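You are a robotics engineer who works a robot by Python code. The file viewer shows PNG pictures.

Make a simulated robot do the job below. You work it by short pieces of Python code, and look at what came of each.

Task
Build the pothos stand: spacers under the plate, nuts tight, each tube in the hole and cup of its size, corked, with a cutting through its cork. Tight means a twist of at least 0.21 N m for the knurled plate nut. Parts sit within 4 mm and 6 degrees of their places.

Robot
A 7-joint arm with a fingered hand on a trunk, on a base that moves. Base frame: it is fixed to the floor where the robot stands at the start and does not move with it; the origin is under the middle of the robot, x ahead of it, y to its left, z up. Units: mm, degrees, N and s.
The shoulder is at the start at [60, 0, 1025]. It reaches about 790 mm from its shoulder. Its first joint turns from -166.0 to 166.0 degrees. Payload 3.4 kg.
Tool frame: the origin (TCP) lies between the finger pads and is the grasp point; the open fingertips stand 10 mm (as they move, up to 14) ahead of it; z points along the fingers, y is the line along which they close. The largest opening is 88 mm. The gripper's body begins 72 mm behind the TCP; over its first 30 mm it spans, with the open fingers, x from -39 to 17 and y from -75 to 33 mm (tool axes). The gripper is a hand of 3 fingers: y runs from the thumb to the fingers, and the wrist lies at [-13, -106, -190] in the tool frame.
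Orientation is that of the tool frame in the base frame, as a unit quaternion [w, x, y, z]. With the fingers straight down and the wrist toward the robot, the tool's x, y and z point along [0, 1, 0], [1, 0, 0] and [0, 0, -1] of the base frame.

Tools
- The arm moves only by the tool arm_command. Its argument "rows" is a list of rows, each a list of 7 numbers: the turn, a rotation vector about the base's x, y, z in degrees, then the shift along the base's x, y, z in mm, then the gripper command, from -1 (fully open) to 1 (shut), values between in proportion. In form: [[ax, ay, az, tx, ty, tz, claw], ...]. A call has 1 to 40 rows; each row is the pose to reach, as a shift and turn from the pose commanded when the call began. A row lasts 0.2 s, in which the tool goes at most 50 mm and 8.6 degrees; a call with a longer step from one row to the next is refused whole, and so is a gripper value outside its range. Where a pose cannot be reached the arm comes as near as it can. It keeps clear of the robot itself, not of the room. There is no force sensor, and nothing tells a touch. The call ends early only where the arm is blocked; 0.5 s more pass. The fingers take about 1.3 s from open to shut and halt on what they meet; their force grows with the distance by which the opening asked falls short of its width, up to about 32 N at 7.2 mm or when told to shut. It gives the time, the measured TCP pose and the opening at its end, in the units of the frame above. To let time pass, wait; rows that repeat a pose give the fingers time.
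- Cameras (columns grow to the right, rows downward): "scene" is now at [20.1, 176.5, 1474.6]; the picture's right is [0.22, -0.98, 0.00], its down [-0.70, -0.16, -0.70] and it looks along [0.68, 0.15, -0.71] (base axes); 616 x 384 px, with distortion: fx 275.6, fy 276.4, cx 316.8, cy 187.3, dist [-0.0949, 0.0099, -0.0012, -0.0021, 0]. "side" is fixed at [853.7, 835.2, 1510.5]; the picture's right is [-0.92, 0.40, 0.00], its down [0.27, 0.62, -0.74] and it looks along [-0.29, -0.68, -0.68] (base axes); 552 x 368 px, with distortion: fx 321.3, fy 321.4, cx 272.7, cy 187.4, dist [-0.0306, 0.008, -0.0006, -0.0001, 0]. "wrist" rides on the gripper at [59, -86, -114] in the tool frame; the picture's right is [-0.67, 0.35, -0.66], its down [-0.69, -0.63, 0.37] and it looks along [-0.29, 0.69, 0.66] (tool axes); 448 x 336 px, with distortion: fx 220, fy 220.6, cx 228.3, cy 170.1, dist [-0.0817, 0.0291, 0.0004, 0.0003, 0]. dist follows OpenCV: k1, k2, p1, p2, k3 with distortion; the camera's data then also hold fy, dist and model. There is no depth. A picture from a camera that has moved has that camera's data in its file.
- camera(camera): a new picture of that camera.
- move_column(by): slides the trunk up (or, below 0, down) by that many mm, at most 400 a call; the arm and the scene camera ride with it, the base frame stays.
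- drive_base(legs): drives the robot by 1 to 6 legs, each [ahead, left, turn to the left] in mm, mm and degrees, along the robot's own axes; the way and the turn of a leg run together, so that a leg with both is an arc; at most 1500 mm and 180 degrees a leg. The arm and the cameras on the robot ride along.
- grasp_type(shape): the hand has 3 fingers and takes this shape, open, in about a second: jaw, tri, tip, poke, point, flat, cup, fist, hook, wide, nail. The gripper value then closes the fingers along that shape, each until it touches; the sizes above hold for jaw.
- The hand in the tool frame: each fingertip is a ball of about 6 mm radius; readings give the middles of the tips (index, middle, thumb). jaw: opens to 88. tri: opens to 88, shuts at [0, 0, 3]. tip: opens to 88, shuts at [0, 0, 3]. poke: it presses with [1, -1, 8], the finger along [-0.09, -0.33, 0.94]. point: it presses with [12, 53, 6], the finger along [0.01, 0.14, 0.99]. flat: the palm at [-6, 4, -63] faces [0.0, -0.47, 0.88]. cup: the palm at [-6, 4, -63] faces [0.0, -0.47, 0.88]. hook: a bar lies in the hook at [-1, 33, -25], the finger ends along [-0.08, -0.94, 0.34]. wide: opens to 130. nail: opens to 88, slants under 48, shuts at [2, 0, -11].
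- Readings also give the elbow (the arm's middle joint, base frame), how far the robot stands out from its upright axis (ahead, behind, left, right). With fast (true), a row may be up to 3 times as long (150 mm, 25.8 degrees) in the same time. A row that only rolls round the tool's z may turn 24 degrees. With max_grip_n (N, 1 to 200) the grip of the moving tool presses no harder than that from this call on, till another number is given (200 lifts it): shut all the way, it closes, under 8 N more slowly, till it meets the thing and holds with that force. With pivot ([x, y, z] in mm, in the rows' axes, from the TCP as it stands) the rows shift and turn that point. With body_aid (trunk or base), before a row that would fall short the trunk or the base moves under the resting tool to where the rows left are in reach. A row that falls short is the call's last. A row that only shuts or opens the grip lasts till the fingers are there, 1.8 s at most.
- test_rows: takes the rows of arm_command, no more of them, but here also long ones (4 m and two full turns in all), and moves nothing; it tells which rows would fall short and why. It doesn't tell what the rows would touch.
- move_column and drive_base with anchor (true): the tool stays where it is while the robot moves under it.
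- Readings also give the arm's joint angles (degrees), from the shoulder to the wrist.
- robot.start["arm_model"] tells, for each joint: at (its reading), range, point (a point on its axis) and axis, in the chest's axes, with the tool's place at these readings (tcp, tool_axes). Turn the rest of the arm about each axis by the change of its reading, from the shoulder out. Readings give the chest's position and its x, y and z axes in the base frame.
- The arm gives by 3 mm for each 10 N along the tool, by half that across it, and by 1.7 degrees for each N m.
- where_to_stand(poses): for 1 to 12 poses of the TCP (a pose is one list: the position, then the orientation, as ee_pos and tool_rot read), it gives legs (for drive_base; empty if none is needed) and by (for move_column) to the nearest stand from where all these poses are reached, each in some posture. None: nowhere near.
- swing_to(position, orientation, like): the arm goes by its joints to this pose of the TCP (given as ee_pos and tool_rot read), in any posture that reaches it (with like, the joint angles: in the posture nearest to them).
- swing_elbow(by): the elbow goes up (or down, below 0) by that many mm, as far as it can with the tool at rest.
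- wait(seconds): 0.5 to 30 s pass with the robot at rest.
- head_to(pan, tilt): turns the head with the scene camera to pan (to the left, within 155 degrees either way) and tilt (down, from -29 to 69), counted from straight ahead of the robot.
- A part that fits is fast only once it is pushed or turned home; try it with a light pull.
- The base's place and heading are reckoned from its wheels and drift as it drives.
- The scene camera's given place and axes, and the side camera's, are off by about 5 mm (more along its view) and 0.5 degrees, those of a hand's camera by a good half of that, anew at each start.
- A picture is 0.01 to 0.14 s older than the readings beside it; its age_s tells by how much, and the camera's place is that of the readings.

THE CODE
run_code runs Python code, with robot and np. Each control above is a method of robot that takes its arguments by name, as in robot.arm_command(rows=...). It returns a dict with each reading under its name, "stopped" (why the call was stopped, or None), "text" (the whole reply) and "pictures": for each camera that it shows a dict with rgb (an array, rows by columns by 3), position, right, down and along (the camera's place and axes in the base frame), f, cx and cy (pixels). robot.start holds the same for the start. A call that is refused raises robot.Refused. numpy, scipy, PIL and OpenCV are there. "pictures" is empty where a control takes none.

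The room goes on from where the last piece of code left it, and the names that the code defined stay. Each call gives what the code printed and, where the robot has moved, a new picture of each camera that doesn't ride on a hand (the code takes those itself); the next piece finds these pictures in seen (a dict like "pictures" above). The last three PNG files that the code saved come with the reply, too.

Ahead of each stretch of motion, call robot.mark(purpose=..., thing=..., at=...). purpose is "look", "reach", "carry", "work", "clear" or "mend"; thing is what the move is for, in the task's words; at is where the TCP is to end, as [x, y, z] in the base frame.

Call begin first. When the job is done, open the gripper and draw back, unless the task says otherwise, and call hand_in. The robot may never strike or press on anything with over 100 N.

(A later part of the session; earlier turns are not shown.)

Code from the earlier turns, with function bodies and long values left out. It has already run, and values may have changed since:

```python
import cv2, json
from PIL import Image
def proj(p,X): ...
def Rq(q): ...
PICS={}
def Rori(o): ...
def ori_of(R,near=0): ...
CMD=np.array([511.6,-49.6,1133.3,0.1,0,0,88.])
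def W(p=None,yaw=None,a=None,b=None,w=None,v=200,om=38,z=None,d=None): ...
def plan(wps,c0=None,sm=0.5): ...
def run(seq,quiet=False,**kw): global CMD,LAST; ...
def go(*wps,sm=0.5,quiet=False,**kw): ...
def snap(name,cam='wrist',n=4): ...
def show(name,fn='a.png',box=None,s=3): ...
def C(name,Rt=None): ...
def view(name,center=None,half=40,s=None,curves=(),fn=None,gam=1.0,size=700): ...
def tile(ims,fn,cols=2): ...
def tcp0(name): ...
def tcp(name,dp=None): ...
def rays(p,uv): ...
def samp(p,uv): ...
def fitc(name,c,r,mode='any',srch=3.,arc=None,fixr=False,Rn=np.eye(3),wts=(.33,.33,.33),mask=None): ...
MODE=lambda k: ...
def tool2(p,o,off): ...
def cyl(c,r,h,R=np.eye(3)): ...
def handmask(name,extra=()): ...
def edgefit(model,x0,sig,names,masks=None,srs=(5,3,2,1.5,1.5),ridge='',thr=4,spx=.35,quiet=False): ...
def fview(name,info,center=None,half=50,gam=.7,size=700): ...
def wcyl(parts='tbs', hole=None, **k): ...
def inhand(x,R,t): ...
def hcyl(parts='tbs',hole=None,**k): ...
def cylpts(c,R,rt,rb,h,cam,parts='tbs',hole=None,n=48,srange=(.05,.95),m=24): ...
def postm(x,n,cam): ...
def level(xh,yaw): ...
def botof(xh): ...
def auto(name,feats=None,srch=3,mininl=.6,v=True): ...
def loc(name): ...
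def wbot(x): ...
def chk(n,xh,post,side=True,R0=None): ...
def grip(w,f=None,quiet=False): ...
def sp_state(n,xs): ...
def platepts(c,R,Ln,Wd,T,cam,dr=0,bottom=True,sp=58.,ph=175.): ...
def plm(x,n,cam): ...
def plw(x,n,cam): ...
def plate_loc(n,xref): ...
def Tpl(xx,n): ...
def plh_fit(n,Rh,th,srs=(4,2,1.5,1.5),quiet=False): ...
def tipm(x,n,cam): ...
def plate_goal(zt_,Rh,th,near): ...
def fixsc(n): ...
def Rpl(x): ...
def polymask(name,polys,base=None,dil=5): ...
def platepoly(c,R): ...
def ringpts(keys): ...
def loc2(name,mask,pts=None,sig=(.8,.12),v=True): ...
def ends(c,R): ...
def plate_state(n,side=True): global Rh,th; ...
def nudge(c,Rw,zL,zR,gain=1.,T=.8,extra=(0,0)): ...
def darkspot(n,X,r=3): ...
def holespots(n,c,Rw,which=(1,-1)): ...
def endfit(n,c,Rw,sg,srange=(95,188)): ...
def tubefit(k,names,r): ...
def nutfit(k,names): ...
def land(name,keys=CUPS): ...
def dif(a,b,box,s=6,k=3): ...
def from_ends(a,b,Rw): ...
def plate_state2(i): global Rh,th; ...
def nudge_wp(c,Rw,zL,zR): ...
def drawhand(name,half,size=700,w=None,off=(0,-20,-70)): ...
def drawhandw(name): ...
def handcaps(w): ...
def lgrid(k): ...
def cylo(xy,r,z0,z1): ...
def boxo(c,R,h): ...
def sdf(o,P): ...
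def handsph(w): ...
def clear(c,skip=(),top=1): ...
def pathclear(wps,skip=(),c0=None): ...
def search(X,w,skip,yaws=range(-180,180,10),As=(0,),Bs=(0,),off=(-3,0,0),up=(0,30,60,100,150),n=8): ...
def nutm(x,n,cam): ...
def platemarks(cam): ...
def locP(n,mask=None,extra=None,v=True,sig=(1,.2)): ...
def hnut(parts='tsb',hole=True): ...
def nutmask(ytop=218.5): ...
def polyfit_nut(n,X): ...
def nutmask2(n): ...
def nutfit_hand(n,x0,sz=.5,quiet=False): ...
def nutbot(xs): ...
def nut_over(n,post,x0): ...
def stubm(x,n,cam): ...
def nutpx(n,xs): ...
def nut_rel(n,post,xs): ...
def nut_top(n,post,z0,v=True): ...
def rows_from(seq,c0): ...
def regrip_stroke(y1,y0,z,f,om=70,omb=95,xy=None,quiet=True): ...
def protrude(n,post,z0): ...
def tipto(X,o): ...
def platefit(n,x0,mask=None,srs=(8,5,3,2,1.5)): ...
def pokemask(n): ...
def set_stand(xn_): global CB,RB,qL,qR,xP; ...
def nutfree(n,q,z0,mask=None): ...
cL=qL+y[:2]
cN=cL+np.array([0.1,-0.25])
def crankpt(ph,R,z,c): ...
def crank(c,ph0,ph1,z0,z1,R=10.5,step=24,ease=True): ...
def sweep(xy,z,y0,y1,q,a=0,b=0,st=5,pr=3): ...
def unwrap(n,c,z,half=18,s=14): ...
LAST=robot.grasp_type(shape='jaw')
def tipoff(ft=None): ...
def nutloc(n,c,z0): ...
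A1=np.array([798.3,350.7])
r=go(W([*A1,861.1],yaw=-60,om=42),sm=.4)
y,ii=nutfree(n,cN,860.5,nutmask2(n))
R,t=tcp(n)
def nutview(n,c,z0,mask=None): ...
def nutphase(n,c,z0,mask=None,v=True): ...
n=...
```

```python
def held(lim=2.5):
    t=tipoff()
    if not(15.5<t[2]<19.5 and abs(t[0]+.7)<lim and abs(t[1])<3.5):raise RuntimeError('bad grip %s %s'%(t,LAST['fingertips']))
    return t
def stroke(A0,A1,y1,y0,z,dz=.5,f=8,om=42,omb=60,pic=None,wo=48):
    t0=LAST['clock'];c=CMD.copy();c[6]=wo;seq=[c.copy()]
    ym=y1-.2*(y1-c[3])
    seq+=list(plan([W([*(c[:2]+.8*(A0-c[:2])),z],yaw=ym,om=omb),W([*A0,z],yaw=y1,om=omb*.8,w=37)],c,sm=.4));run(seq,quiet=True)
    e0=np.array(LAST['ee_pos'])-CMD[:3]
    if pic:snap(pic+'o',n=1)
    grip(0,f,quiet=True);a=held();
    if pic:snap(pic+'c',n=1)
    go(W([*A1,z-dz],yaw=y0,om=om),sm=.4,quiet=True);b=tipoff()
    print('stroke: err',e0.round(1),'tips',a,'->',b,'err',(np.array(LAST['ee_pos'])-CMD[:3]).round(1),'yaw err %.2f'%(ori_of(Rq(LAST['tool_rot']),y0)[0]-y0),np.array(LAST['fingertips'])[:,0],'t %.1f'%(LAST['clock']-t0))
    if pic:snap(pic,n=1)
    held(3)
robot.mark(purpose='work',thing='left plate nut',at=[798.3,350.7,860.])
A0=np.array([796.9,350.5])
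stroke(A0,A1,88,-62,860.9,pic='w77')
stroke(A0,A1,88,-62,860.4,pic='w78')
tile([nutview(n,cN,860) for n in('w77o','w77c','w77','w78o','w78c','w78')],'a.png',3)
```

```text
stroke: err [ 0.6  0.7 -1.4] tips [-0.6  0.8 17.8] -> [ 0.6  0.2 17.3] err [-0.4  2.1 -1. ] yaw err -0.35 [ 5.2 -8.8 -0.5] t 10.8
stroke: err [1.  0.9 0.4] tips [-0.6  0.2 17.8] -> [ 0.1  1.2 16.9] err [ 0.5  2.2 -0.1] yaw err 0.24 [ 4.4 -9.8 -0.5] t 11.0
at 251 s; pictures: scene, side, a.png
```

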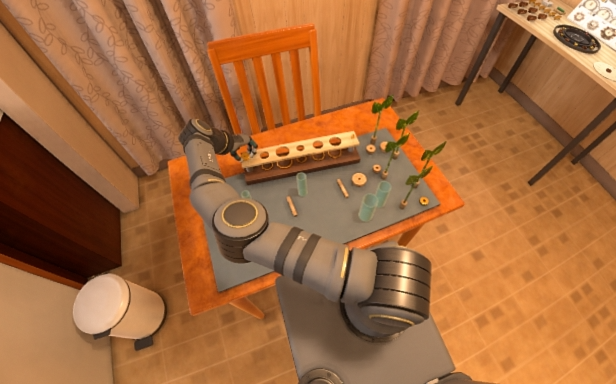

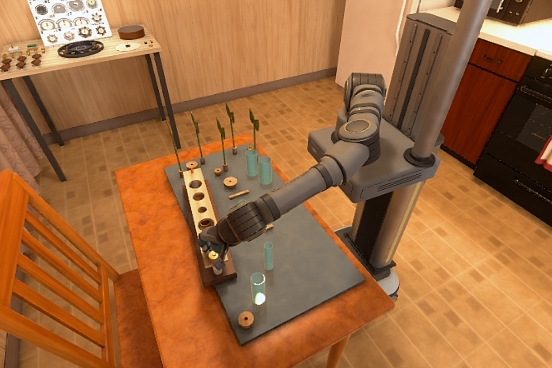

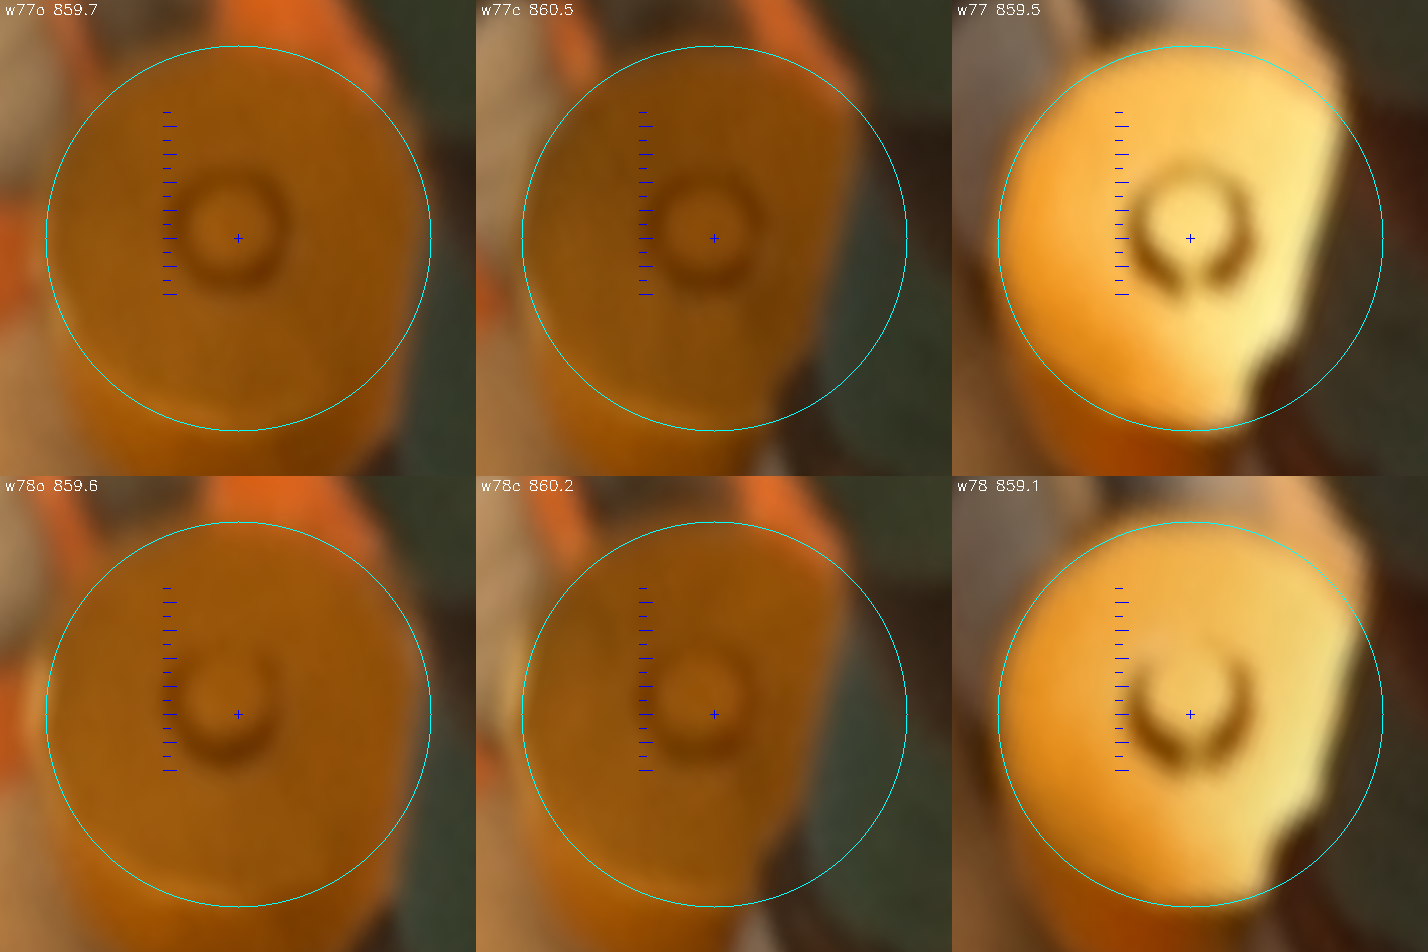

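```python
def stroke(A0,A1,y1,y0,z,dz=.4,f=8,om=46,omb=62,pic=None,wo=48):
    t0=LAST['clock'];c=CMD.copy();c[6]=wo;seq=[c.copy()]
    ym=y1-.2*(y1-c[3])
    seq+=list(plan([W([*(c[:2]+.8*(A0-c[:2])),z],yaw=ym,om=omb),W([*A0,z],yaw=y1,om=omb*.8,w=37)],c,sm=.4));run(seq,quiet=True)
    e0=np.array(LAST['ee_pos'])-CMD[:3]
    grip(0,f,quiet=True);a=held();xa=np.array(LAST['fingertips'])[:,0]
    go(W([*A1,z-dz],yaw=y0,om=om),sm=.4,quiet=True);b=tipoff()
    print('stroke: err',e0.round(1),'tips',a,'->',b,'err',(np.array(LAST['ee_pos'])-CMD[:3]).round(1),'yaw err %.2f'%(ori_of(Rq(LAST['tool_rot']),y0)[0]-y0),'tip dx',(np.array(LAST['fingertips'])[:,0]-xa).round(1),'t %.1f'%(LAST['clock']-t0))
    if pic:snap(pic,n=1)
    held(3)
for i,z in zip(range(79,83),(860.0,859.6,859.2,859.0)):stroke(A0,A1,88,-62,z,pic=f'w{i}')
snap('sd82','side',n=2)
tile([nutview(f'w{i}',cN,859.5-.4*(i-79)) for i in range(79,83)]+[view(n,np.r_[cL,830],40,size=480) for n in('sd74','sd82')],'a.png',3)
```

```text
stroke: err [ 0.4  0.  -1.1] tips [-2.9  0.3 17.6] -> [-1.9  0.3 17.4] err [ 1.   0.9 -0.6] yaw err -0.23 tip dx [ 0.2 -1.5 -0.7] t 10.7
stroke: err [ 1.4  0.3 -0.5] tips [-1.6 -0.3 17.9] -> [-1.6 -0.6 18.1] err [1.1 1.  0.5] yaw err 0.24 tip dx [0.2 0.7 2.5] t 10.7
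Traceback (most recent call last):
  File "code111", line 12, in <module>
    for i,z in zip(range(79,83),(860.0,859.6,859.2,859.0)):stroke(A0,A1,88,-62,z,pic=f'w{i}')
                                                           ~~~~~~^^^^^^^^^^^^^^^^^^^^^^^^^^^^
  File "code111", line 7, in stroke
    grip(0,f,quiet=True);a=held();xa=np.array(LAST['fingertips'])[:,0]
                           ~~~~^^
  File "code110", line 4, in held
    if not(15.5<t[2]<19.5 and abs(t[0]+.7)<lim and abs(t[1])<3.5):raise RuntimeError('bad grip %s %s'%(t,LAST['fingertips']))
                                                                  ^^^^^^^^^^^^^^^^^^^^^^^^^^^^^^^^^^^^^^^^^^^^^^^^^^^^^^^^^^^
RuntimeError: bad grip [-4.1 -0.3 18.3] [[5.0, 15.6, 3.8], [-9.8, 17.1, 2.5], [0.6, -18.0, 2.4]]
at 278 s; pictures: scene, side
```

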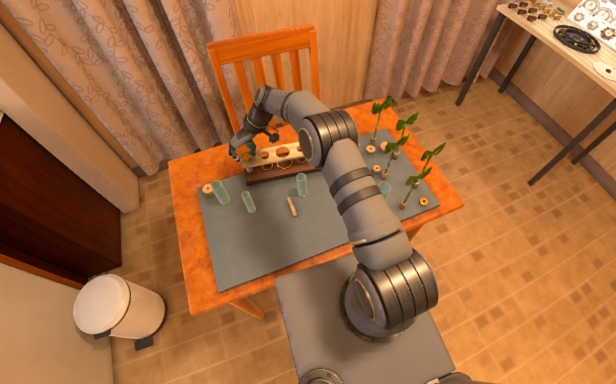

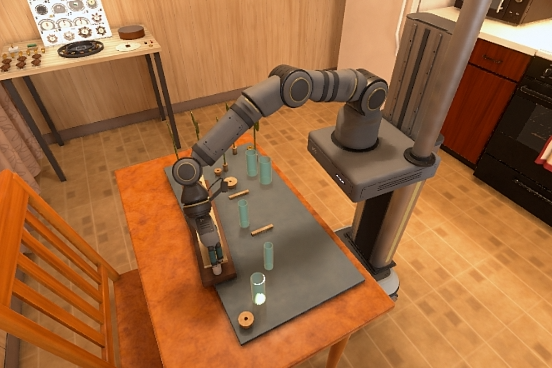

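```python
snap('w81c',n=2);snap('sd81','side',n=3)
for n in('w75','w77o','w77c','w77','w78o','w78c','w78','w79','w80','w81c'):
    inh,ii=nutloc(n,cN,859.5);R,t=tcp0(n);Rc=Rori(PICS[n]['cmd'][3:6]);print(n,'in tool',inh.round(1),'tips',tipoff(PICS[n]['fingertips']),'world by reading',(t+R@inh).round(1),'by cmd',(PICS[n]['cmd'][:3]+Rc@inh).round(1))
Image.fromarray(np.hstack([dif('sd74','sd81',(160,150,260,300),6,2),cv2.resize(PICS['sd81']['rgb'][150:300,160:260],None,fx=6,fy=6,interpolation=cv2.INTER_CUBIC)])).save('b.png')
tile([fview('w81c',ii,(216,212),40),nutview('w79',cN,859),nutview('w80',cN,859),nutview('w81c',cN,859)],'a.png')
```

```text
w75 in tool [-0.1  1.   7.6] tips [-2.7  0.5 28.1] world by reading [799.6 353.8 858.8] by cmd [797.9 351.5 860.4]
w77o in tool [-1.4  2.1  0.7] tips [-2.2  0.8 25.1] world by reading [799.2 353.5 859.3] by cmd [798.3 352.5 860.2]
w77c in tool [-1.   1.2 -0.9] tips [-0.6  0.8 17.8] world by reading [798.8 352.7 860.5] by cmd [797.9 351.6 861.8]
w77 in tool [-0.9  2.2  0.9] tips [ 0.6  0.2 17.3] world by reading [798.  350.6 859. ] by cmd [798.6 348.4 859.5]
w78o in tool [-1.9  1.3  1.4] tips [-1.3  0.1 24.8] world by reading [800.3 352.6 859.3] by cmd [798.9 351.7 859. ]
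w78c in tool [-1.9  0.6  0.4] tips [-0.6  0.2 17.8] world by reading [800.  352.2 859.9] by cmd [798.8 351.1 860. ]
w78 in tool [-0.3  2.4  1. ] tips [ 0.1  1.2 16.9] world by reading [799.8 349.9 858.6] by cmd [799.2 348.5 858.9]
w79 in tool [-1.8  0.9  0. ] tips [-1.9  0.3 17.4] world by reading [798.5 350.4 858.9] by cmd [797.1 349.1 859.6]
w80 in tool [-1.6  0.7  0.9] tips [-1.6 -0.6 18.1] world by reading [798.4 350.5 859.1] by cmd [797.2 349.4 858.3]
w81c in tool [-3.   0.1 -1.5] tips [-4.1 -0.3 18.3] world by reading [801.  350.1 859.5] by cmd [799.9 350.5 860.7]
at 278 s; pictures: b.png, a.png
```

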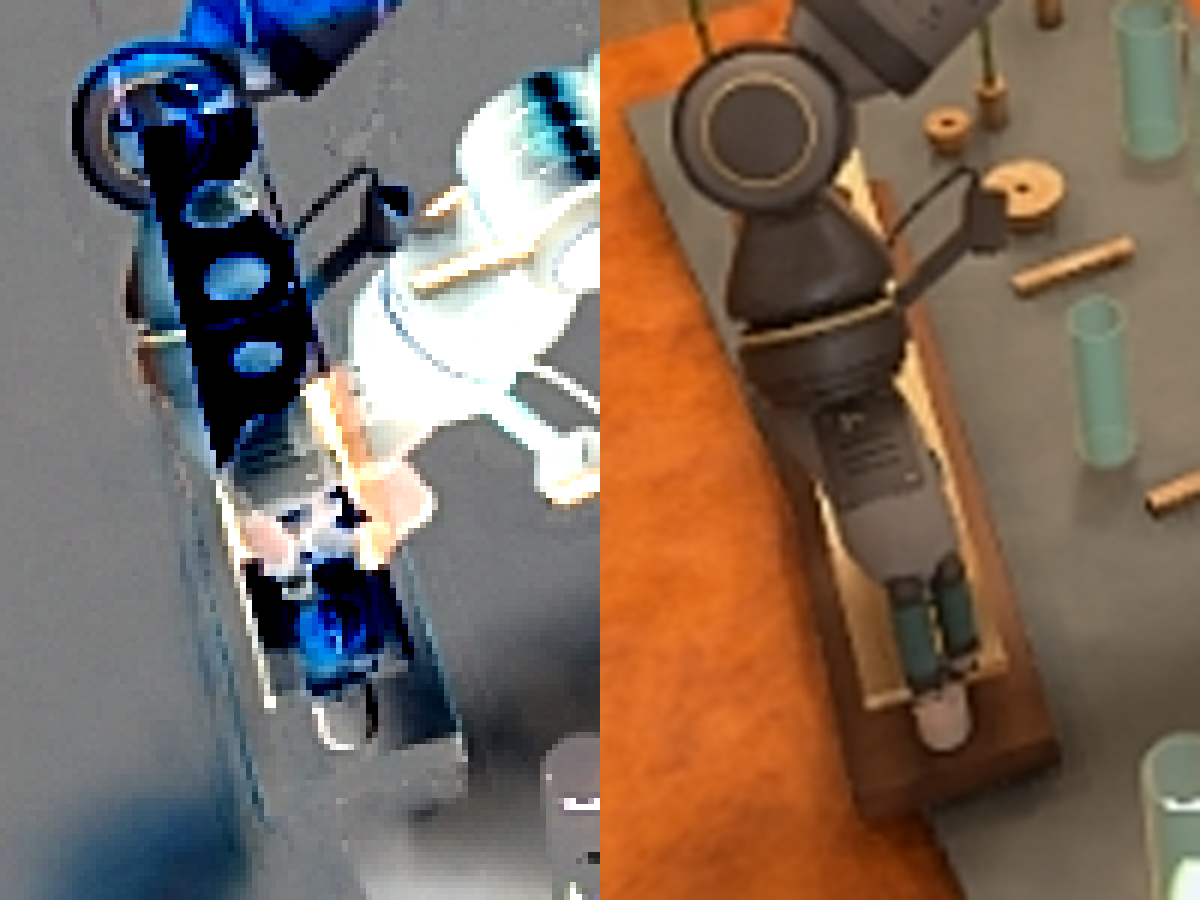

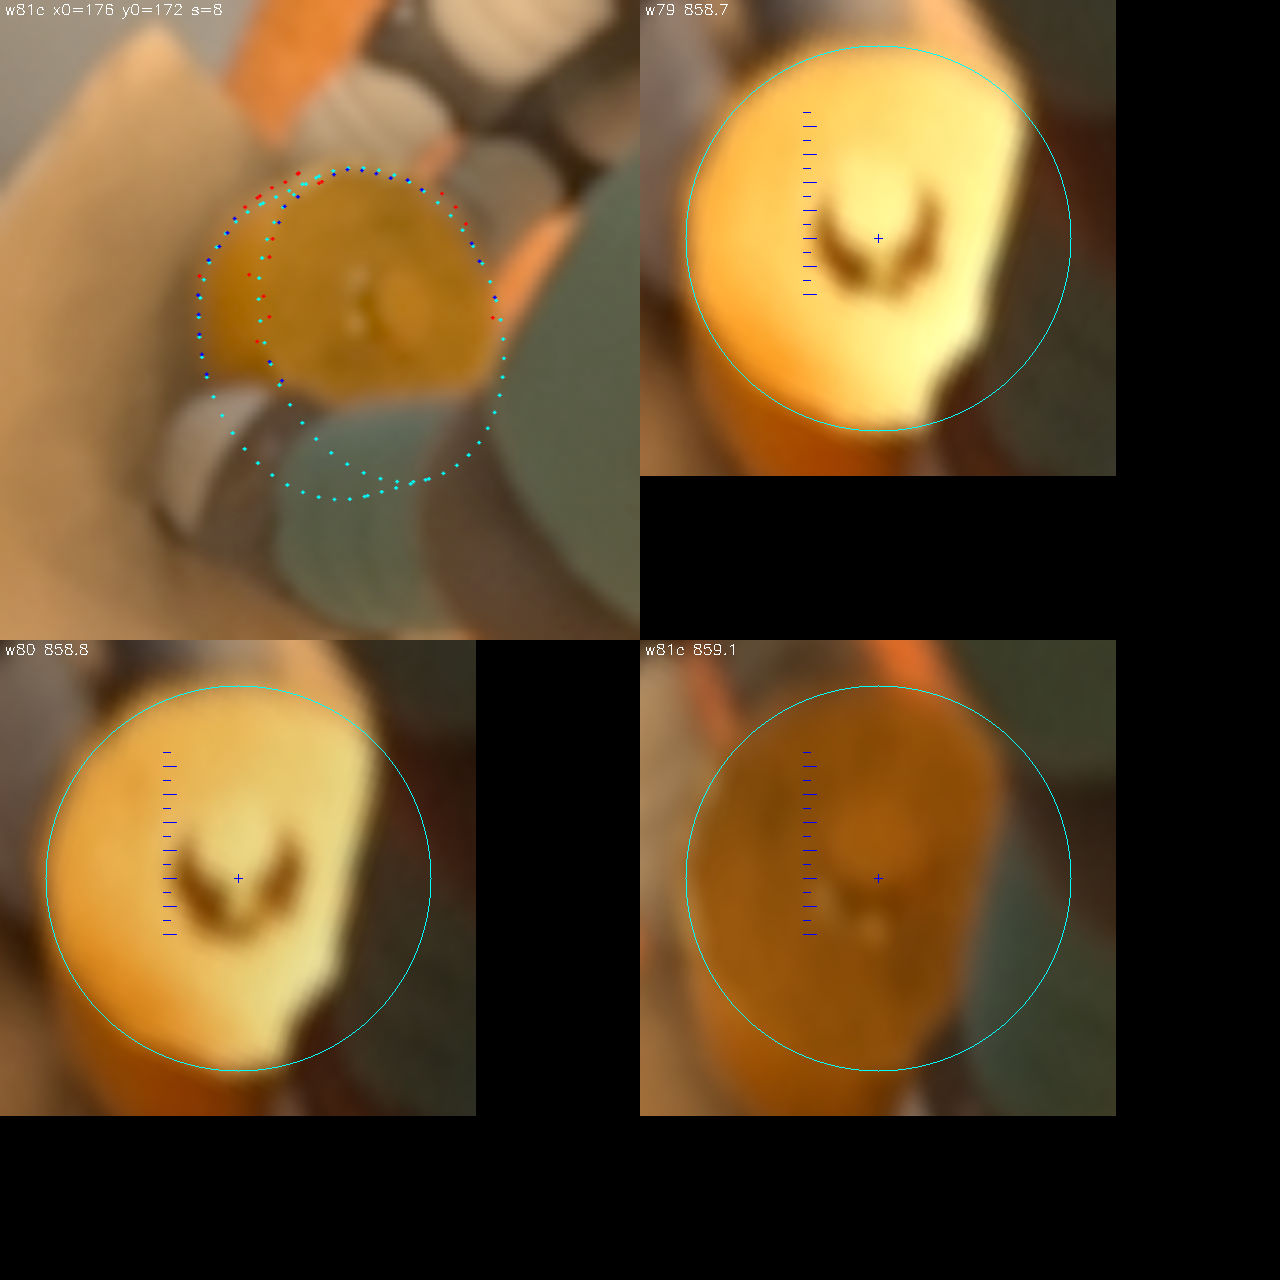

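```python
A0=np.array([799.0,350.8]);A1=np.array([798.6,349.6])
c=CMD.copy();c[6]=34;s=[c.copy()];c[:2]=A0+[.5,0];s+=[c.copy()];run(s,quiet=True)
snap('w81o',n=1);inh,ii=nutloc('w81o',cN,859);print(inh)
grip(0,8,quiet=True);print(held())
go(W([*A1,858.9],yaw=-62,om=46),sm=.4,quiet=True);print(tipoff(),np.array(LAST['ee_pos'])-CMD[:3]);snap('w81',n=1);held(3)
stroke(A0,A1,88,-62,858.9,dz=.2,pic='w82')
for n in('w81','w82'):print(n,nutloc(n,cN,858.3)[0])
snap('sd82','side',n=3)
tile([nutview(f'w{i}',cN,858.5) for i in (80,81,82)],'a.png',3)
Image.fromarray(dif('sd74','sd82',(160,150,260,300),6,2)).save('b.png')
```

```text
[-1.55  1.46 -1.1 ]
[-1.9  0.4 18.1]
[-1.3  0.4 16.5] [ 0.6  1.3 -0.7]
Traceback (most recent call last):
  File "code113", line 7, in <module>
    stroke(A0,A1,88,-62,858.9,dz=.2,pic='w82')
    ~~~~~~^^^^^^^^^^^^^^^^^^^^^^^^^^^^^^^^^^^^
  File "code111", line 7, in stroke
    grip(0,f,quiet=True);a=held();xa=np.array(LAST['fingertips'])[:,0]
                           ~~~~^^
  File "code110", line 4, in held
    if not(15.5<t[2]<19.5 and abs(t[0]+.7)<lim and abs(t[1])<3.5):raise RuntimeError('bad grip %s %s'%(t,LAST['fingertips']))
                                                                  ^^^^^^^^^^^^^^^^^^^^^^^^^^^^^^^^^^^^^^^^^^^^^^^^^^^^^^^^^^^
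RuntimeError: bad grip [-3.5  0.4 18. ] [[4.5, 16.6, 3.3], [-10.3, 17.1, 2.8], [0.6, -17.1, 2.4]]
at 292 s; pictures: scene, side
```

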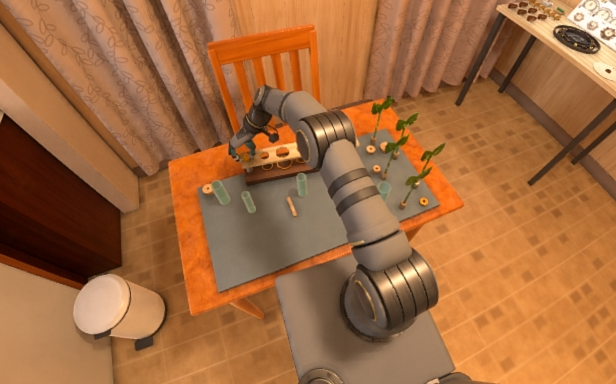

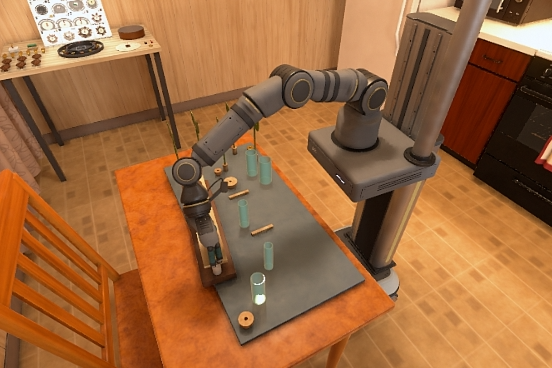

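```python
snap('w82c',n=2);snap('sd82','side',n=3)
for n in('w81o','w81','w82c'):
    inh,ii=nutloc(n,cN,858.3);R,t=tcp0(n);Rc=Rori(PICS[n]['cmd'][3:6]);print(n,'in tool',inh.round(1),'tips',tipoff(PICS[n]['fingertips']),'world by reading',(t+R@inh).round(1),'by cmd',(PICS[n]['cmd'][:3]+Rc@inh).round(1),PICS[n]['ee_pos'],PICS[n]['fingertips'])
for n in('w75','w77o','w78o','w81o','w81c','w82c'):
    print(n,'plate-frame true-cmd',locP(n,nutmask2(n),v=False).round(1),'reading-cmd',(np.array(PICS[n]['ee_pos'])-PICS[n]['cmd'][:3]).round(1),'z true %.1f'%tcp(n)[1][2])
Image.fromarray(np.hstack([dif('sd74','sd82',(190,215,250,295),9,2),dif('sd81','sd82',(190,215,250,295),9,2)])).save('b.png')
tile([view('w82c',(216,216),45),nutview('w81',cN,858.3),nutview('w82c',cN,858.3),view('w81',(216,216),45)],'a.png')
```

```text
w81o in tool [-1.8  1.7 -0.7] tips [-2.7 -0.7 24.1] world by reading [801.4 352.8 858.1] by cmd [801.3 352.4 859.9] [800.0, 351.4, 856.8] [[4.8, 22.2, 3.3], [-8.4, 22.7, 3.6], [-0.6, -24.7, 2.6]]
w81 in tool [0.6 1.2 0.6] tips [-1.3  0.4 16.5] world by reading [800.3 350.1 857.6] by cmd [799.6 348.8 858.3] [799.2, 350.9, 858.2] [[6.0, 15.2, 4.2], [-9.5, 14.7, 2.7], [1.4, -15.9, 2.1]]
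w82c in tool [-1.4  0.6  0.2] tips [-3.5  0.4 18. ] world by reading [800.7 353.  858.7] by cmd [800.4 351.3 858.7] [799.2, 352.9, 859.1] [[4.5, 16.6, 3.3], [-10.3, 17.1, 2.8], [0.6, -17.1, 2.4]]
w75 plate-frame true-cmd [ 0.7  1.9 -2.2] reading-cmd [ 1.6  3.1 -2. ] z true 865.8
w77o plate-frame true-cmd [ 0.1  0.6 -1.5] reading-cmd [ 0.6  0.7 -1.4] z true 859.4
w78o plate-frame true-cmd [ 2.9 -0.2 -0. ] reading-cmd [1.  0.9 0.4] z true 860.4
w81o plate-frame true-cmd [-1.  -0.1 -2.5] reading-cmd [ 0.5  0.6 -2.4] z true 856.7
w81c plate-frame true-cmd [ 0.1 -0.2 -1.3] reading-cmd [ 1.  -0.1 -1.3] z true 857.9
w82c plate-frame true-cmd [-0.4  0.3 -1. ] reading-cmd [0.2 2.1 0.2] z true 857.9
at 292 s; pictures: b.png, a.png
```

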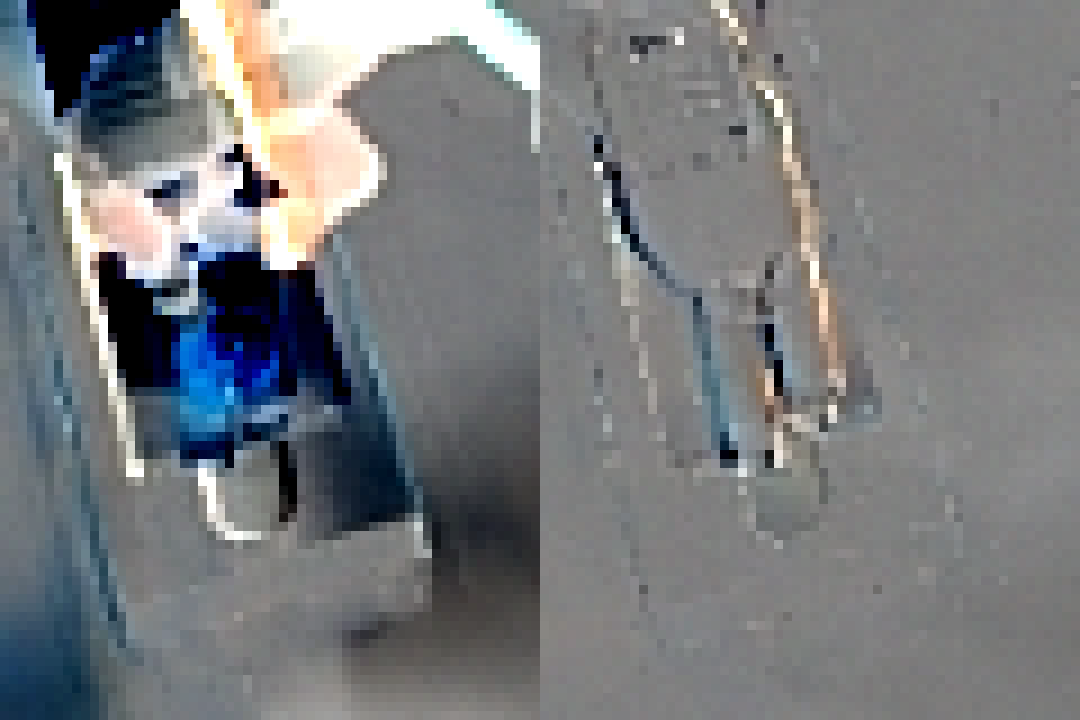

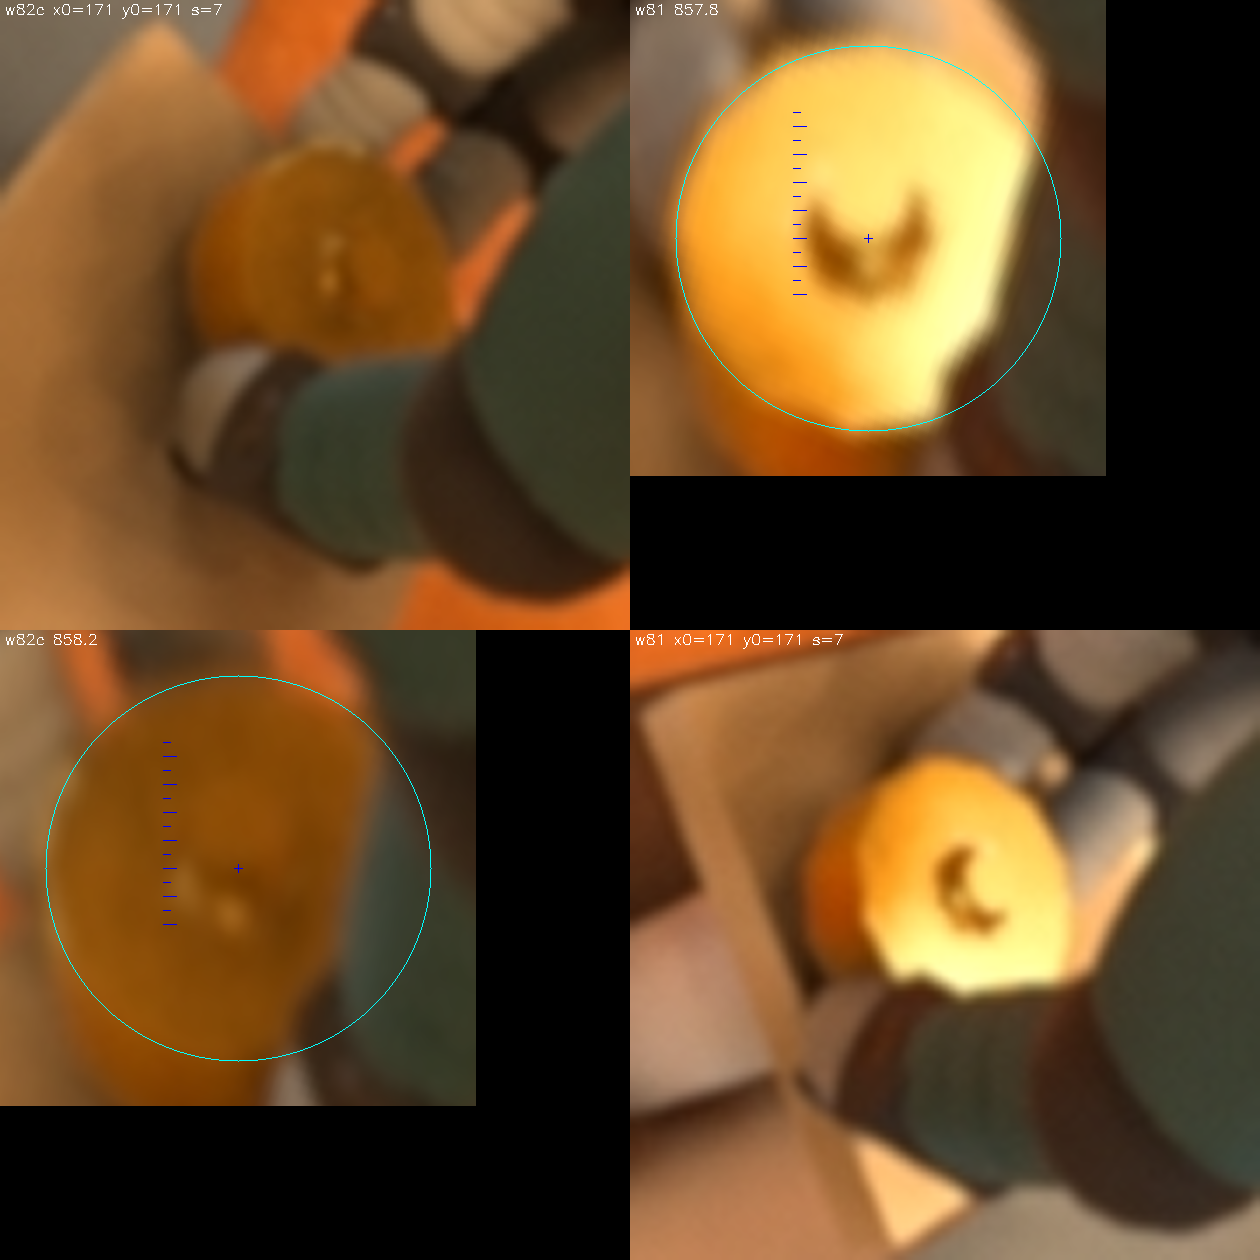

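```python
cN=cN+[1.2,.4]
def held(lim=4.5):
    t=tipoff()
    if not(15.3<t[2]<19.5 and abs(t[0]+1)<lim and abs(t[1])<3.5):raise RuntimeError('bad grip %s %s'%(t,LAST['fingertips']))
    return t
def stroke(A0,A1,y1,y0,z,dz=.2,f=8,om=46,omb=62,pic=None,wo=48,up=2.5):
    t0=LAST['clock'];c=CMD.copy();c[6]=wo;seq=[c.copy()];dy=y1-c[3]
    seq+=list(plan([W([*(c[:2]+.15*(A0-c[:2])),z+up],yaw=c[3]+.15*dy,om=omb),W([*(c[:2]+.8*(A0-c[:2])),z+up],yaw=c[3]+.8*dy,om=omb),W([*A0,z],yaw=y1,om=omb*.8,w=37)],c,sm=.4));run(seq,quiet=True)
    e0=np.array(LAST['ee_pos'])-CMD[:3]
    grip(0,f,quiet=True);a=held();xa=np.array(LAST['fingertips'])[:,0]
    if pic:snap(pic+'c',n=1)
    go(W([*A1,z-dz],yaw=y0,om=om),sm=.4,quiet=True);b=tipoff()
    print('stroke: err',e0.round(1),'tips',a,'->',b,'err',(np.array(LAST['ee_pos'])-CMD[:3]).round(1),'yaw err %.2f'%(ori_of(Rq(LAST['tool_rot']),y0)[0]-y0),'tip dx',(np.array(LAST['fingertips'])[:,0]-xa).round(1),'t %.1f'%(LAST['clock']-t0))
    if pic:snap(pic,n=1)
    held()
A0=np.array([800.0,350.8]);A1=np.array([799.3,349.6])
go(W([798.6,349.6,858.8],yaw=-62,om=46),sm=.4,quiet=True);print(tipoff(),np.array(LAST['ee_pos'])-CMD[:3]);snap('w82',n=1);held()
stroke(A0,A1,88,-62,858.8,pic='w83')
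stroke(A0,A1,88,-62,858.8,pic='w84')
for n in('w82','w83c','w83','w84c','w84'):print(n,nutloc(n,cN,857.5)[0])
snap('sd84','side',n=3)
tile([nutview(n,cN,857.5) for n in('w82c','w83c','w84c','w82','w83','w84')],'a.png',3)
Image.fromarray(np.hstack([dif('sd74','sd84',(190,215,250,295),9,2),dif('sd82','sd84',(190,215,250,295),9,2)])).save('b.png')
```

```text
[-0.9  0.3 17.3] [ 1.2  1.6 -1.1]
stroke: err [ 1.3  1.3 -1.7] tips [ 1.4  0.5 17.8] -> [-1.8  5.3  7. ] err [ 1.4 -0.2  0.1] yaw err -0.23 tip dx [ 0.3  1.5 -2. ] t 10.6
Traceback (most recent call last):
  File "code115", line 19, in <module>
    stroke(A0,A1,88,-62,858.8,pic='w83')
    ~~~~~~^^^^^^^^^^^^^^^^^^^^^^^^^^^^^^
  File "code115", line 16, in stroke
    held()
    ~~~~^^
  File "code115", line 5, in held
    if not(15.3<t[2]<19.5 and abs(t[0]+1)<lim and abs(t[1])<3.5):raise RuntimeError('bad grip %s %s'%(t,LAST['fingertips']))
                                                                 ^^^^^^^^^^^^^^^^^^^^^^^^^^^^^^^^^^^^^^^^^^^^^^^^^^^^^^^^^^^
RuntimeError: bad grip [-1.8  5.3  7. ] [[5.0, 7.0, 2.1], [-8.8, 4.9, 3.3], [-1.9, -1.7, 0.4]]
at 307 s; pictures: scene, side
```

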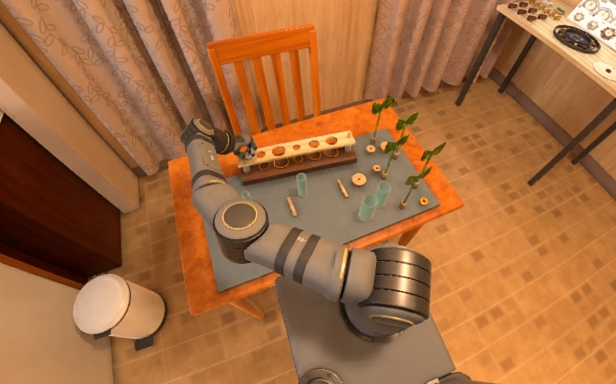

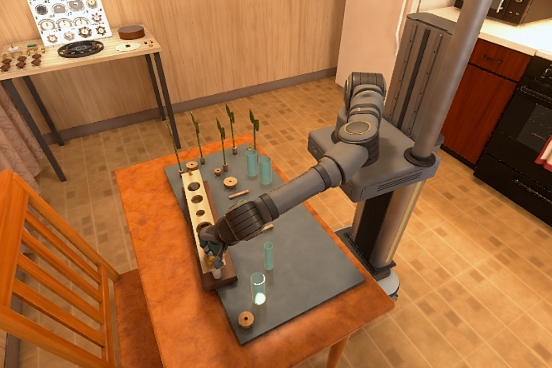

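```python
snap('w83',n=3);snap('sd83','side',n=3);snap('sc83','scene',n=3)
print(LAST['text'])
a=cv2.resize(PICS['sd82']['rgb'][150:300,160:260],None,fx=6,fy=6,interpolation=cv2.INTER_CUBIC);b=cv2.resize(PICS['sd83']['rgb'][150:300,160:260],None,fx=6,fy=6,interpolation=cv2.INTER_CUBIC)
Image.fromarray(np.hstack([a,b])).save('b.png')
show('w83','a.png',None,3)
tile([view('w82',(216,216),45),view('w83c',(216,216),45),nutview('w82',cN,857.8),nutview('w83c',cN,857.8)],'c.png')
for n in('w82','w83c'):print(n,nutloc(n,cN,857.5)[0],PICS[n]['fingertips'])
```

```text
clock: 306.8
ee_pos: [800.7, 349.4, 858.7]
tool_rot: [-0.001, 0.971, 0.24, 0.003]
grip_width: 5.4
shape: jaw
fingertips: [[5.0, 7.0, 2.1], [-8.8, 4.9, 3.3], [-1.9, -1.7, 0.4]]
joint angles: [-59.3, 89.0, -76.8, 52.6, 44.2, 69.7, 79.6]
elbow: [441.4, 362.2, 1094.9]
joints allow a turn about the tool's z of: [10.0, -160.0]
trunk travel left (down, up): [-573.0, 17.0]
robot x, y, heading: [216.9, 154.9, 0.0]
stands out: [615.0, 268.0, 340.0, 281.0]
chest position: [216.0, 158.2, 1098.2]
chest axes: [[1.0, -0.0039, 0.0003], [0.0039, 1.0, -0.0008], [-0.0003, 0.0008, 1.0]]
head pan, tilt: [-18.0, 58.0]
w82 [0.32 1.17 1.04] [[4.5, 16.7, 3.3], [-9.8, 15.1, 2.2], [0.9, -16.9, 2.1]]
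w83c [ 0.58  0.87 -0.07] [[4.7, 18.0, 3.2], [-10.3, 13.9, 2.6], [0.1, -17.3, 1.6]]
at 307 s; pictures: b.png, a.png, c.png
```

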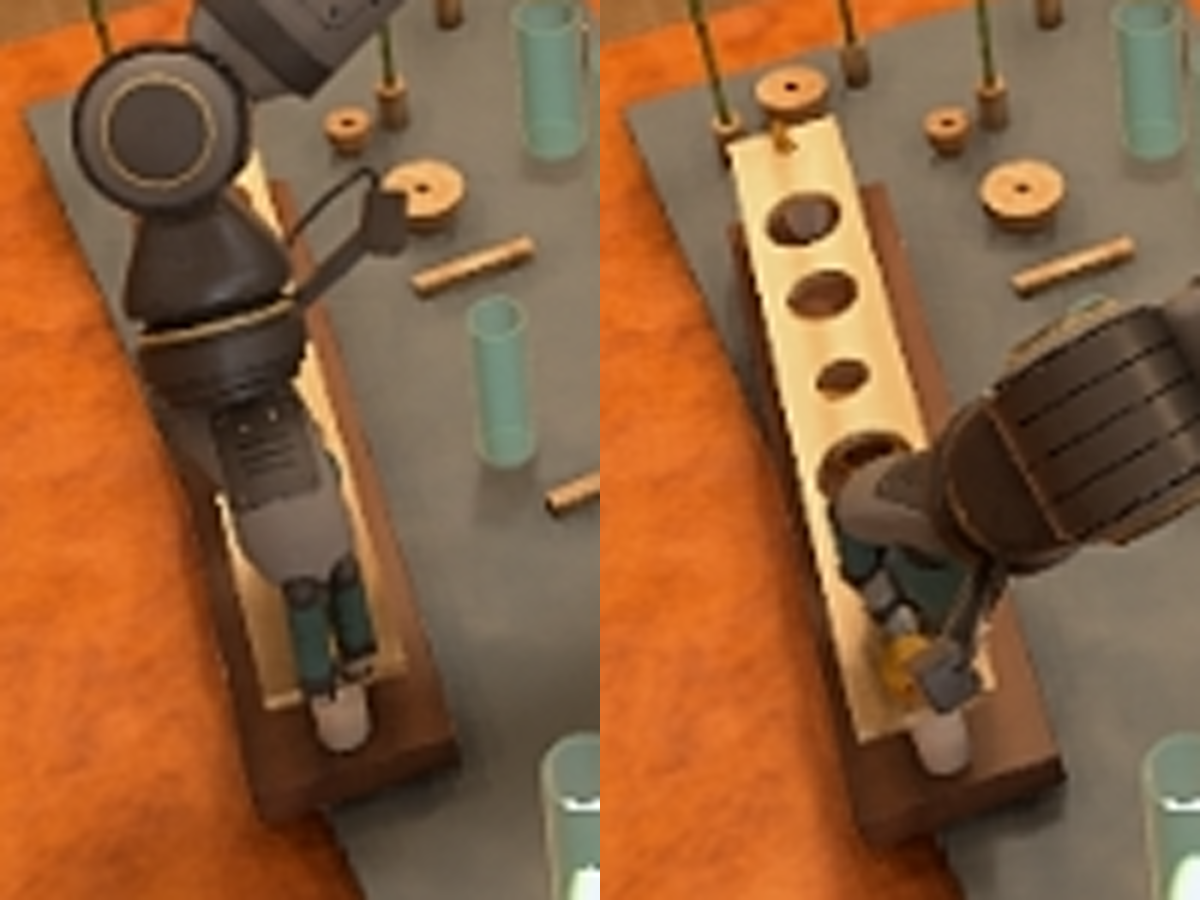

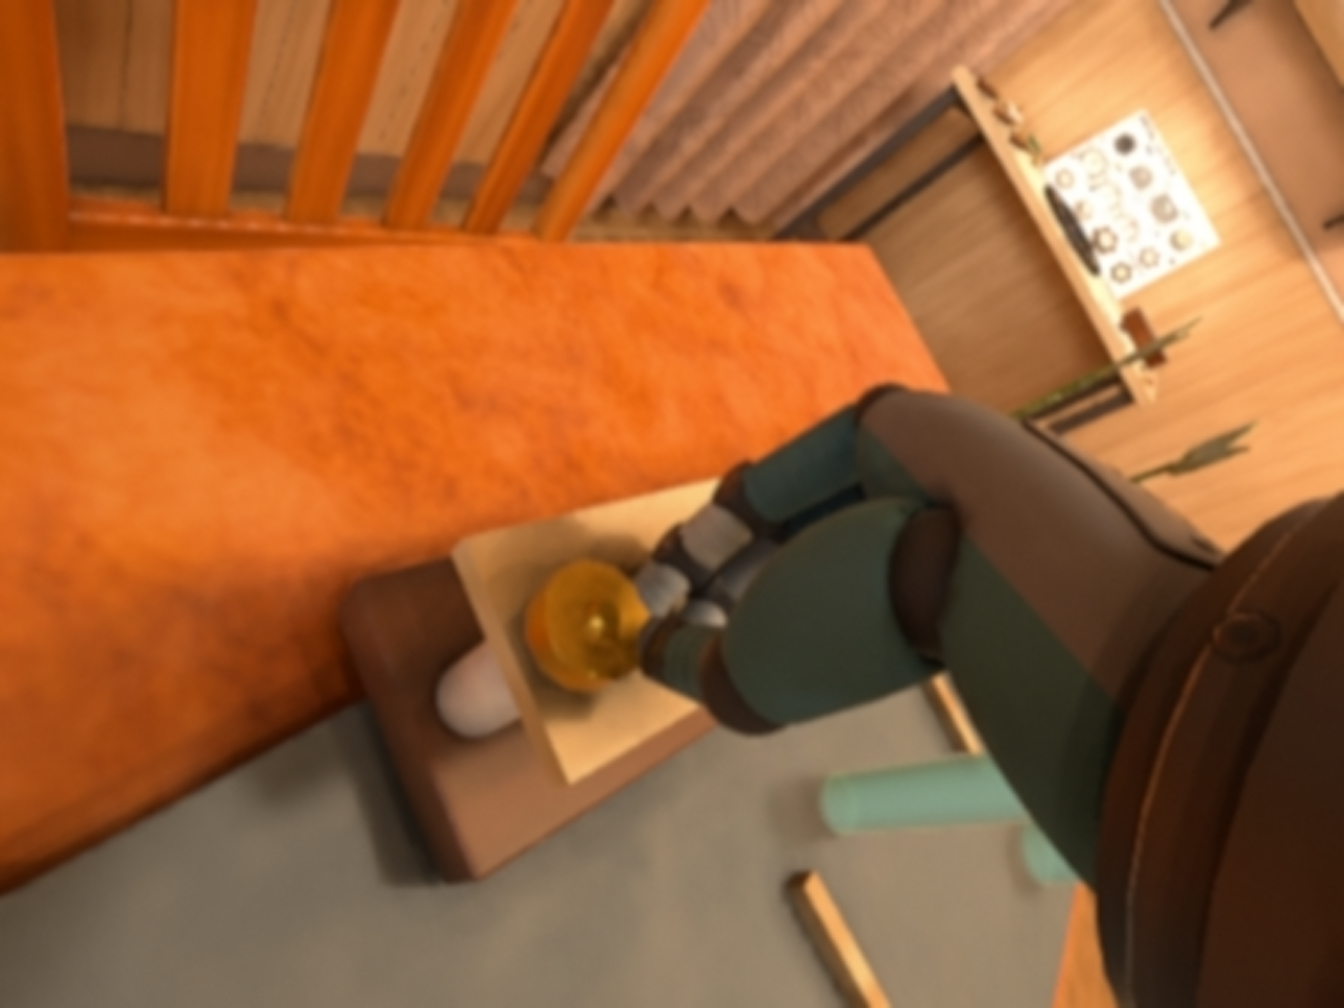

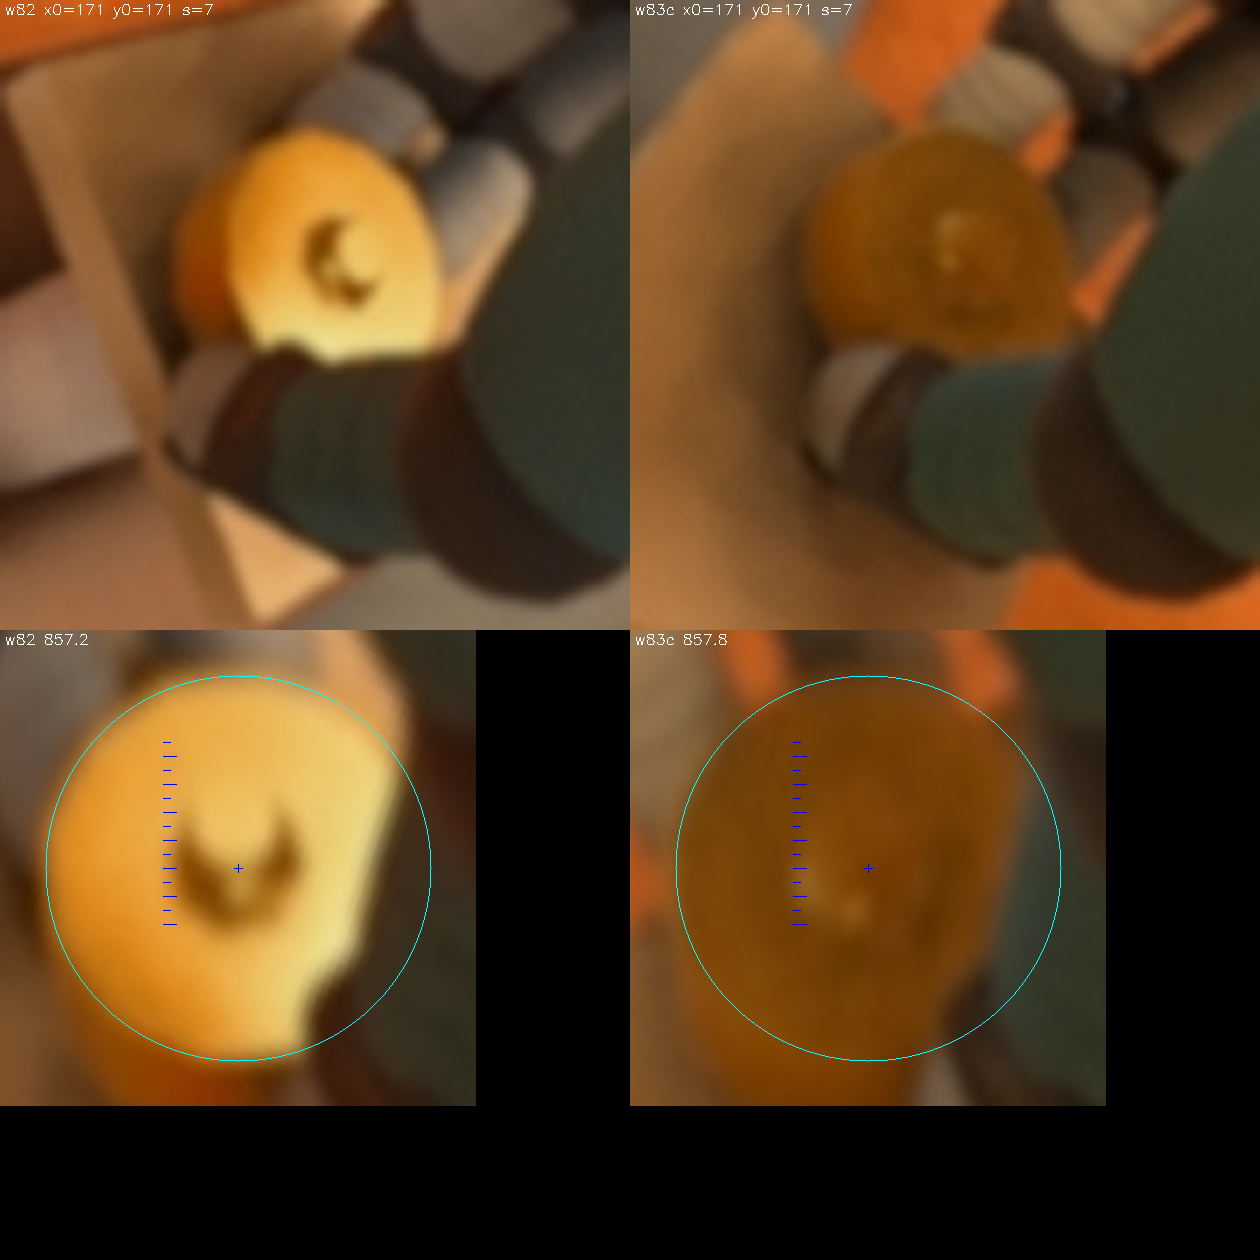

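```python
robot.mark(purpose='mend',thing='stand',at=[float(v) for v in CMD[:3]+[0,0,3]])
s=[]
for w,dz in((10,0),(16,.3),(22,.8),(29,1.5),(38,2.5),(48,3)):
    c=CMD.copy();c[6]=w;c[2]+=dz;s.append(c)
r=run(s);print(r['fingertips'])
snap('w84',n=3);snap('sd84','side',n=3);snap('sc84','scene',n=3)
a=cv2.resize(PICS['sd83']['rgb'][150:300,160:260],None,fx=6,fy=6,interpolation=cv2.INTER_CUBIC);b=cv2.resize(PICS['sd84']['rgb'][150:300,160:260],None,fx=6,fy=6,interpolation=cv2.INTER_CUBIC)
Image.fromarray(np.hstack([a,b])).save('b.png')
show('w84','a.png',None,3)
tile([view('w83',(200,208),40,gam=.8),view('w84',(200,208),40,gam=.8)],'c.png')
```

```text
pos [798.3 351.1 859.9] err [-1.   1.5 -1.7] ori [-61.87   0.08   0.14] w 50.1 q [-59.5, 88.7, -76.8, 52.6, 44.1, 70.0, 79.3] stop None
[[5.3, 29.3, 2.5], [-9.8, 29.2, 3.7], [1.0, -34.4, 1.9]]
at 310 s; pictures: scene, side, b.png, a.png, c.png
```

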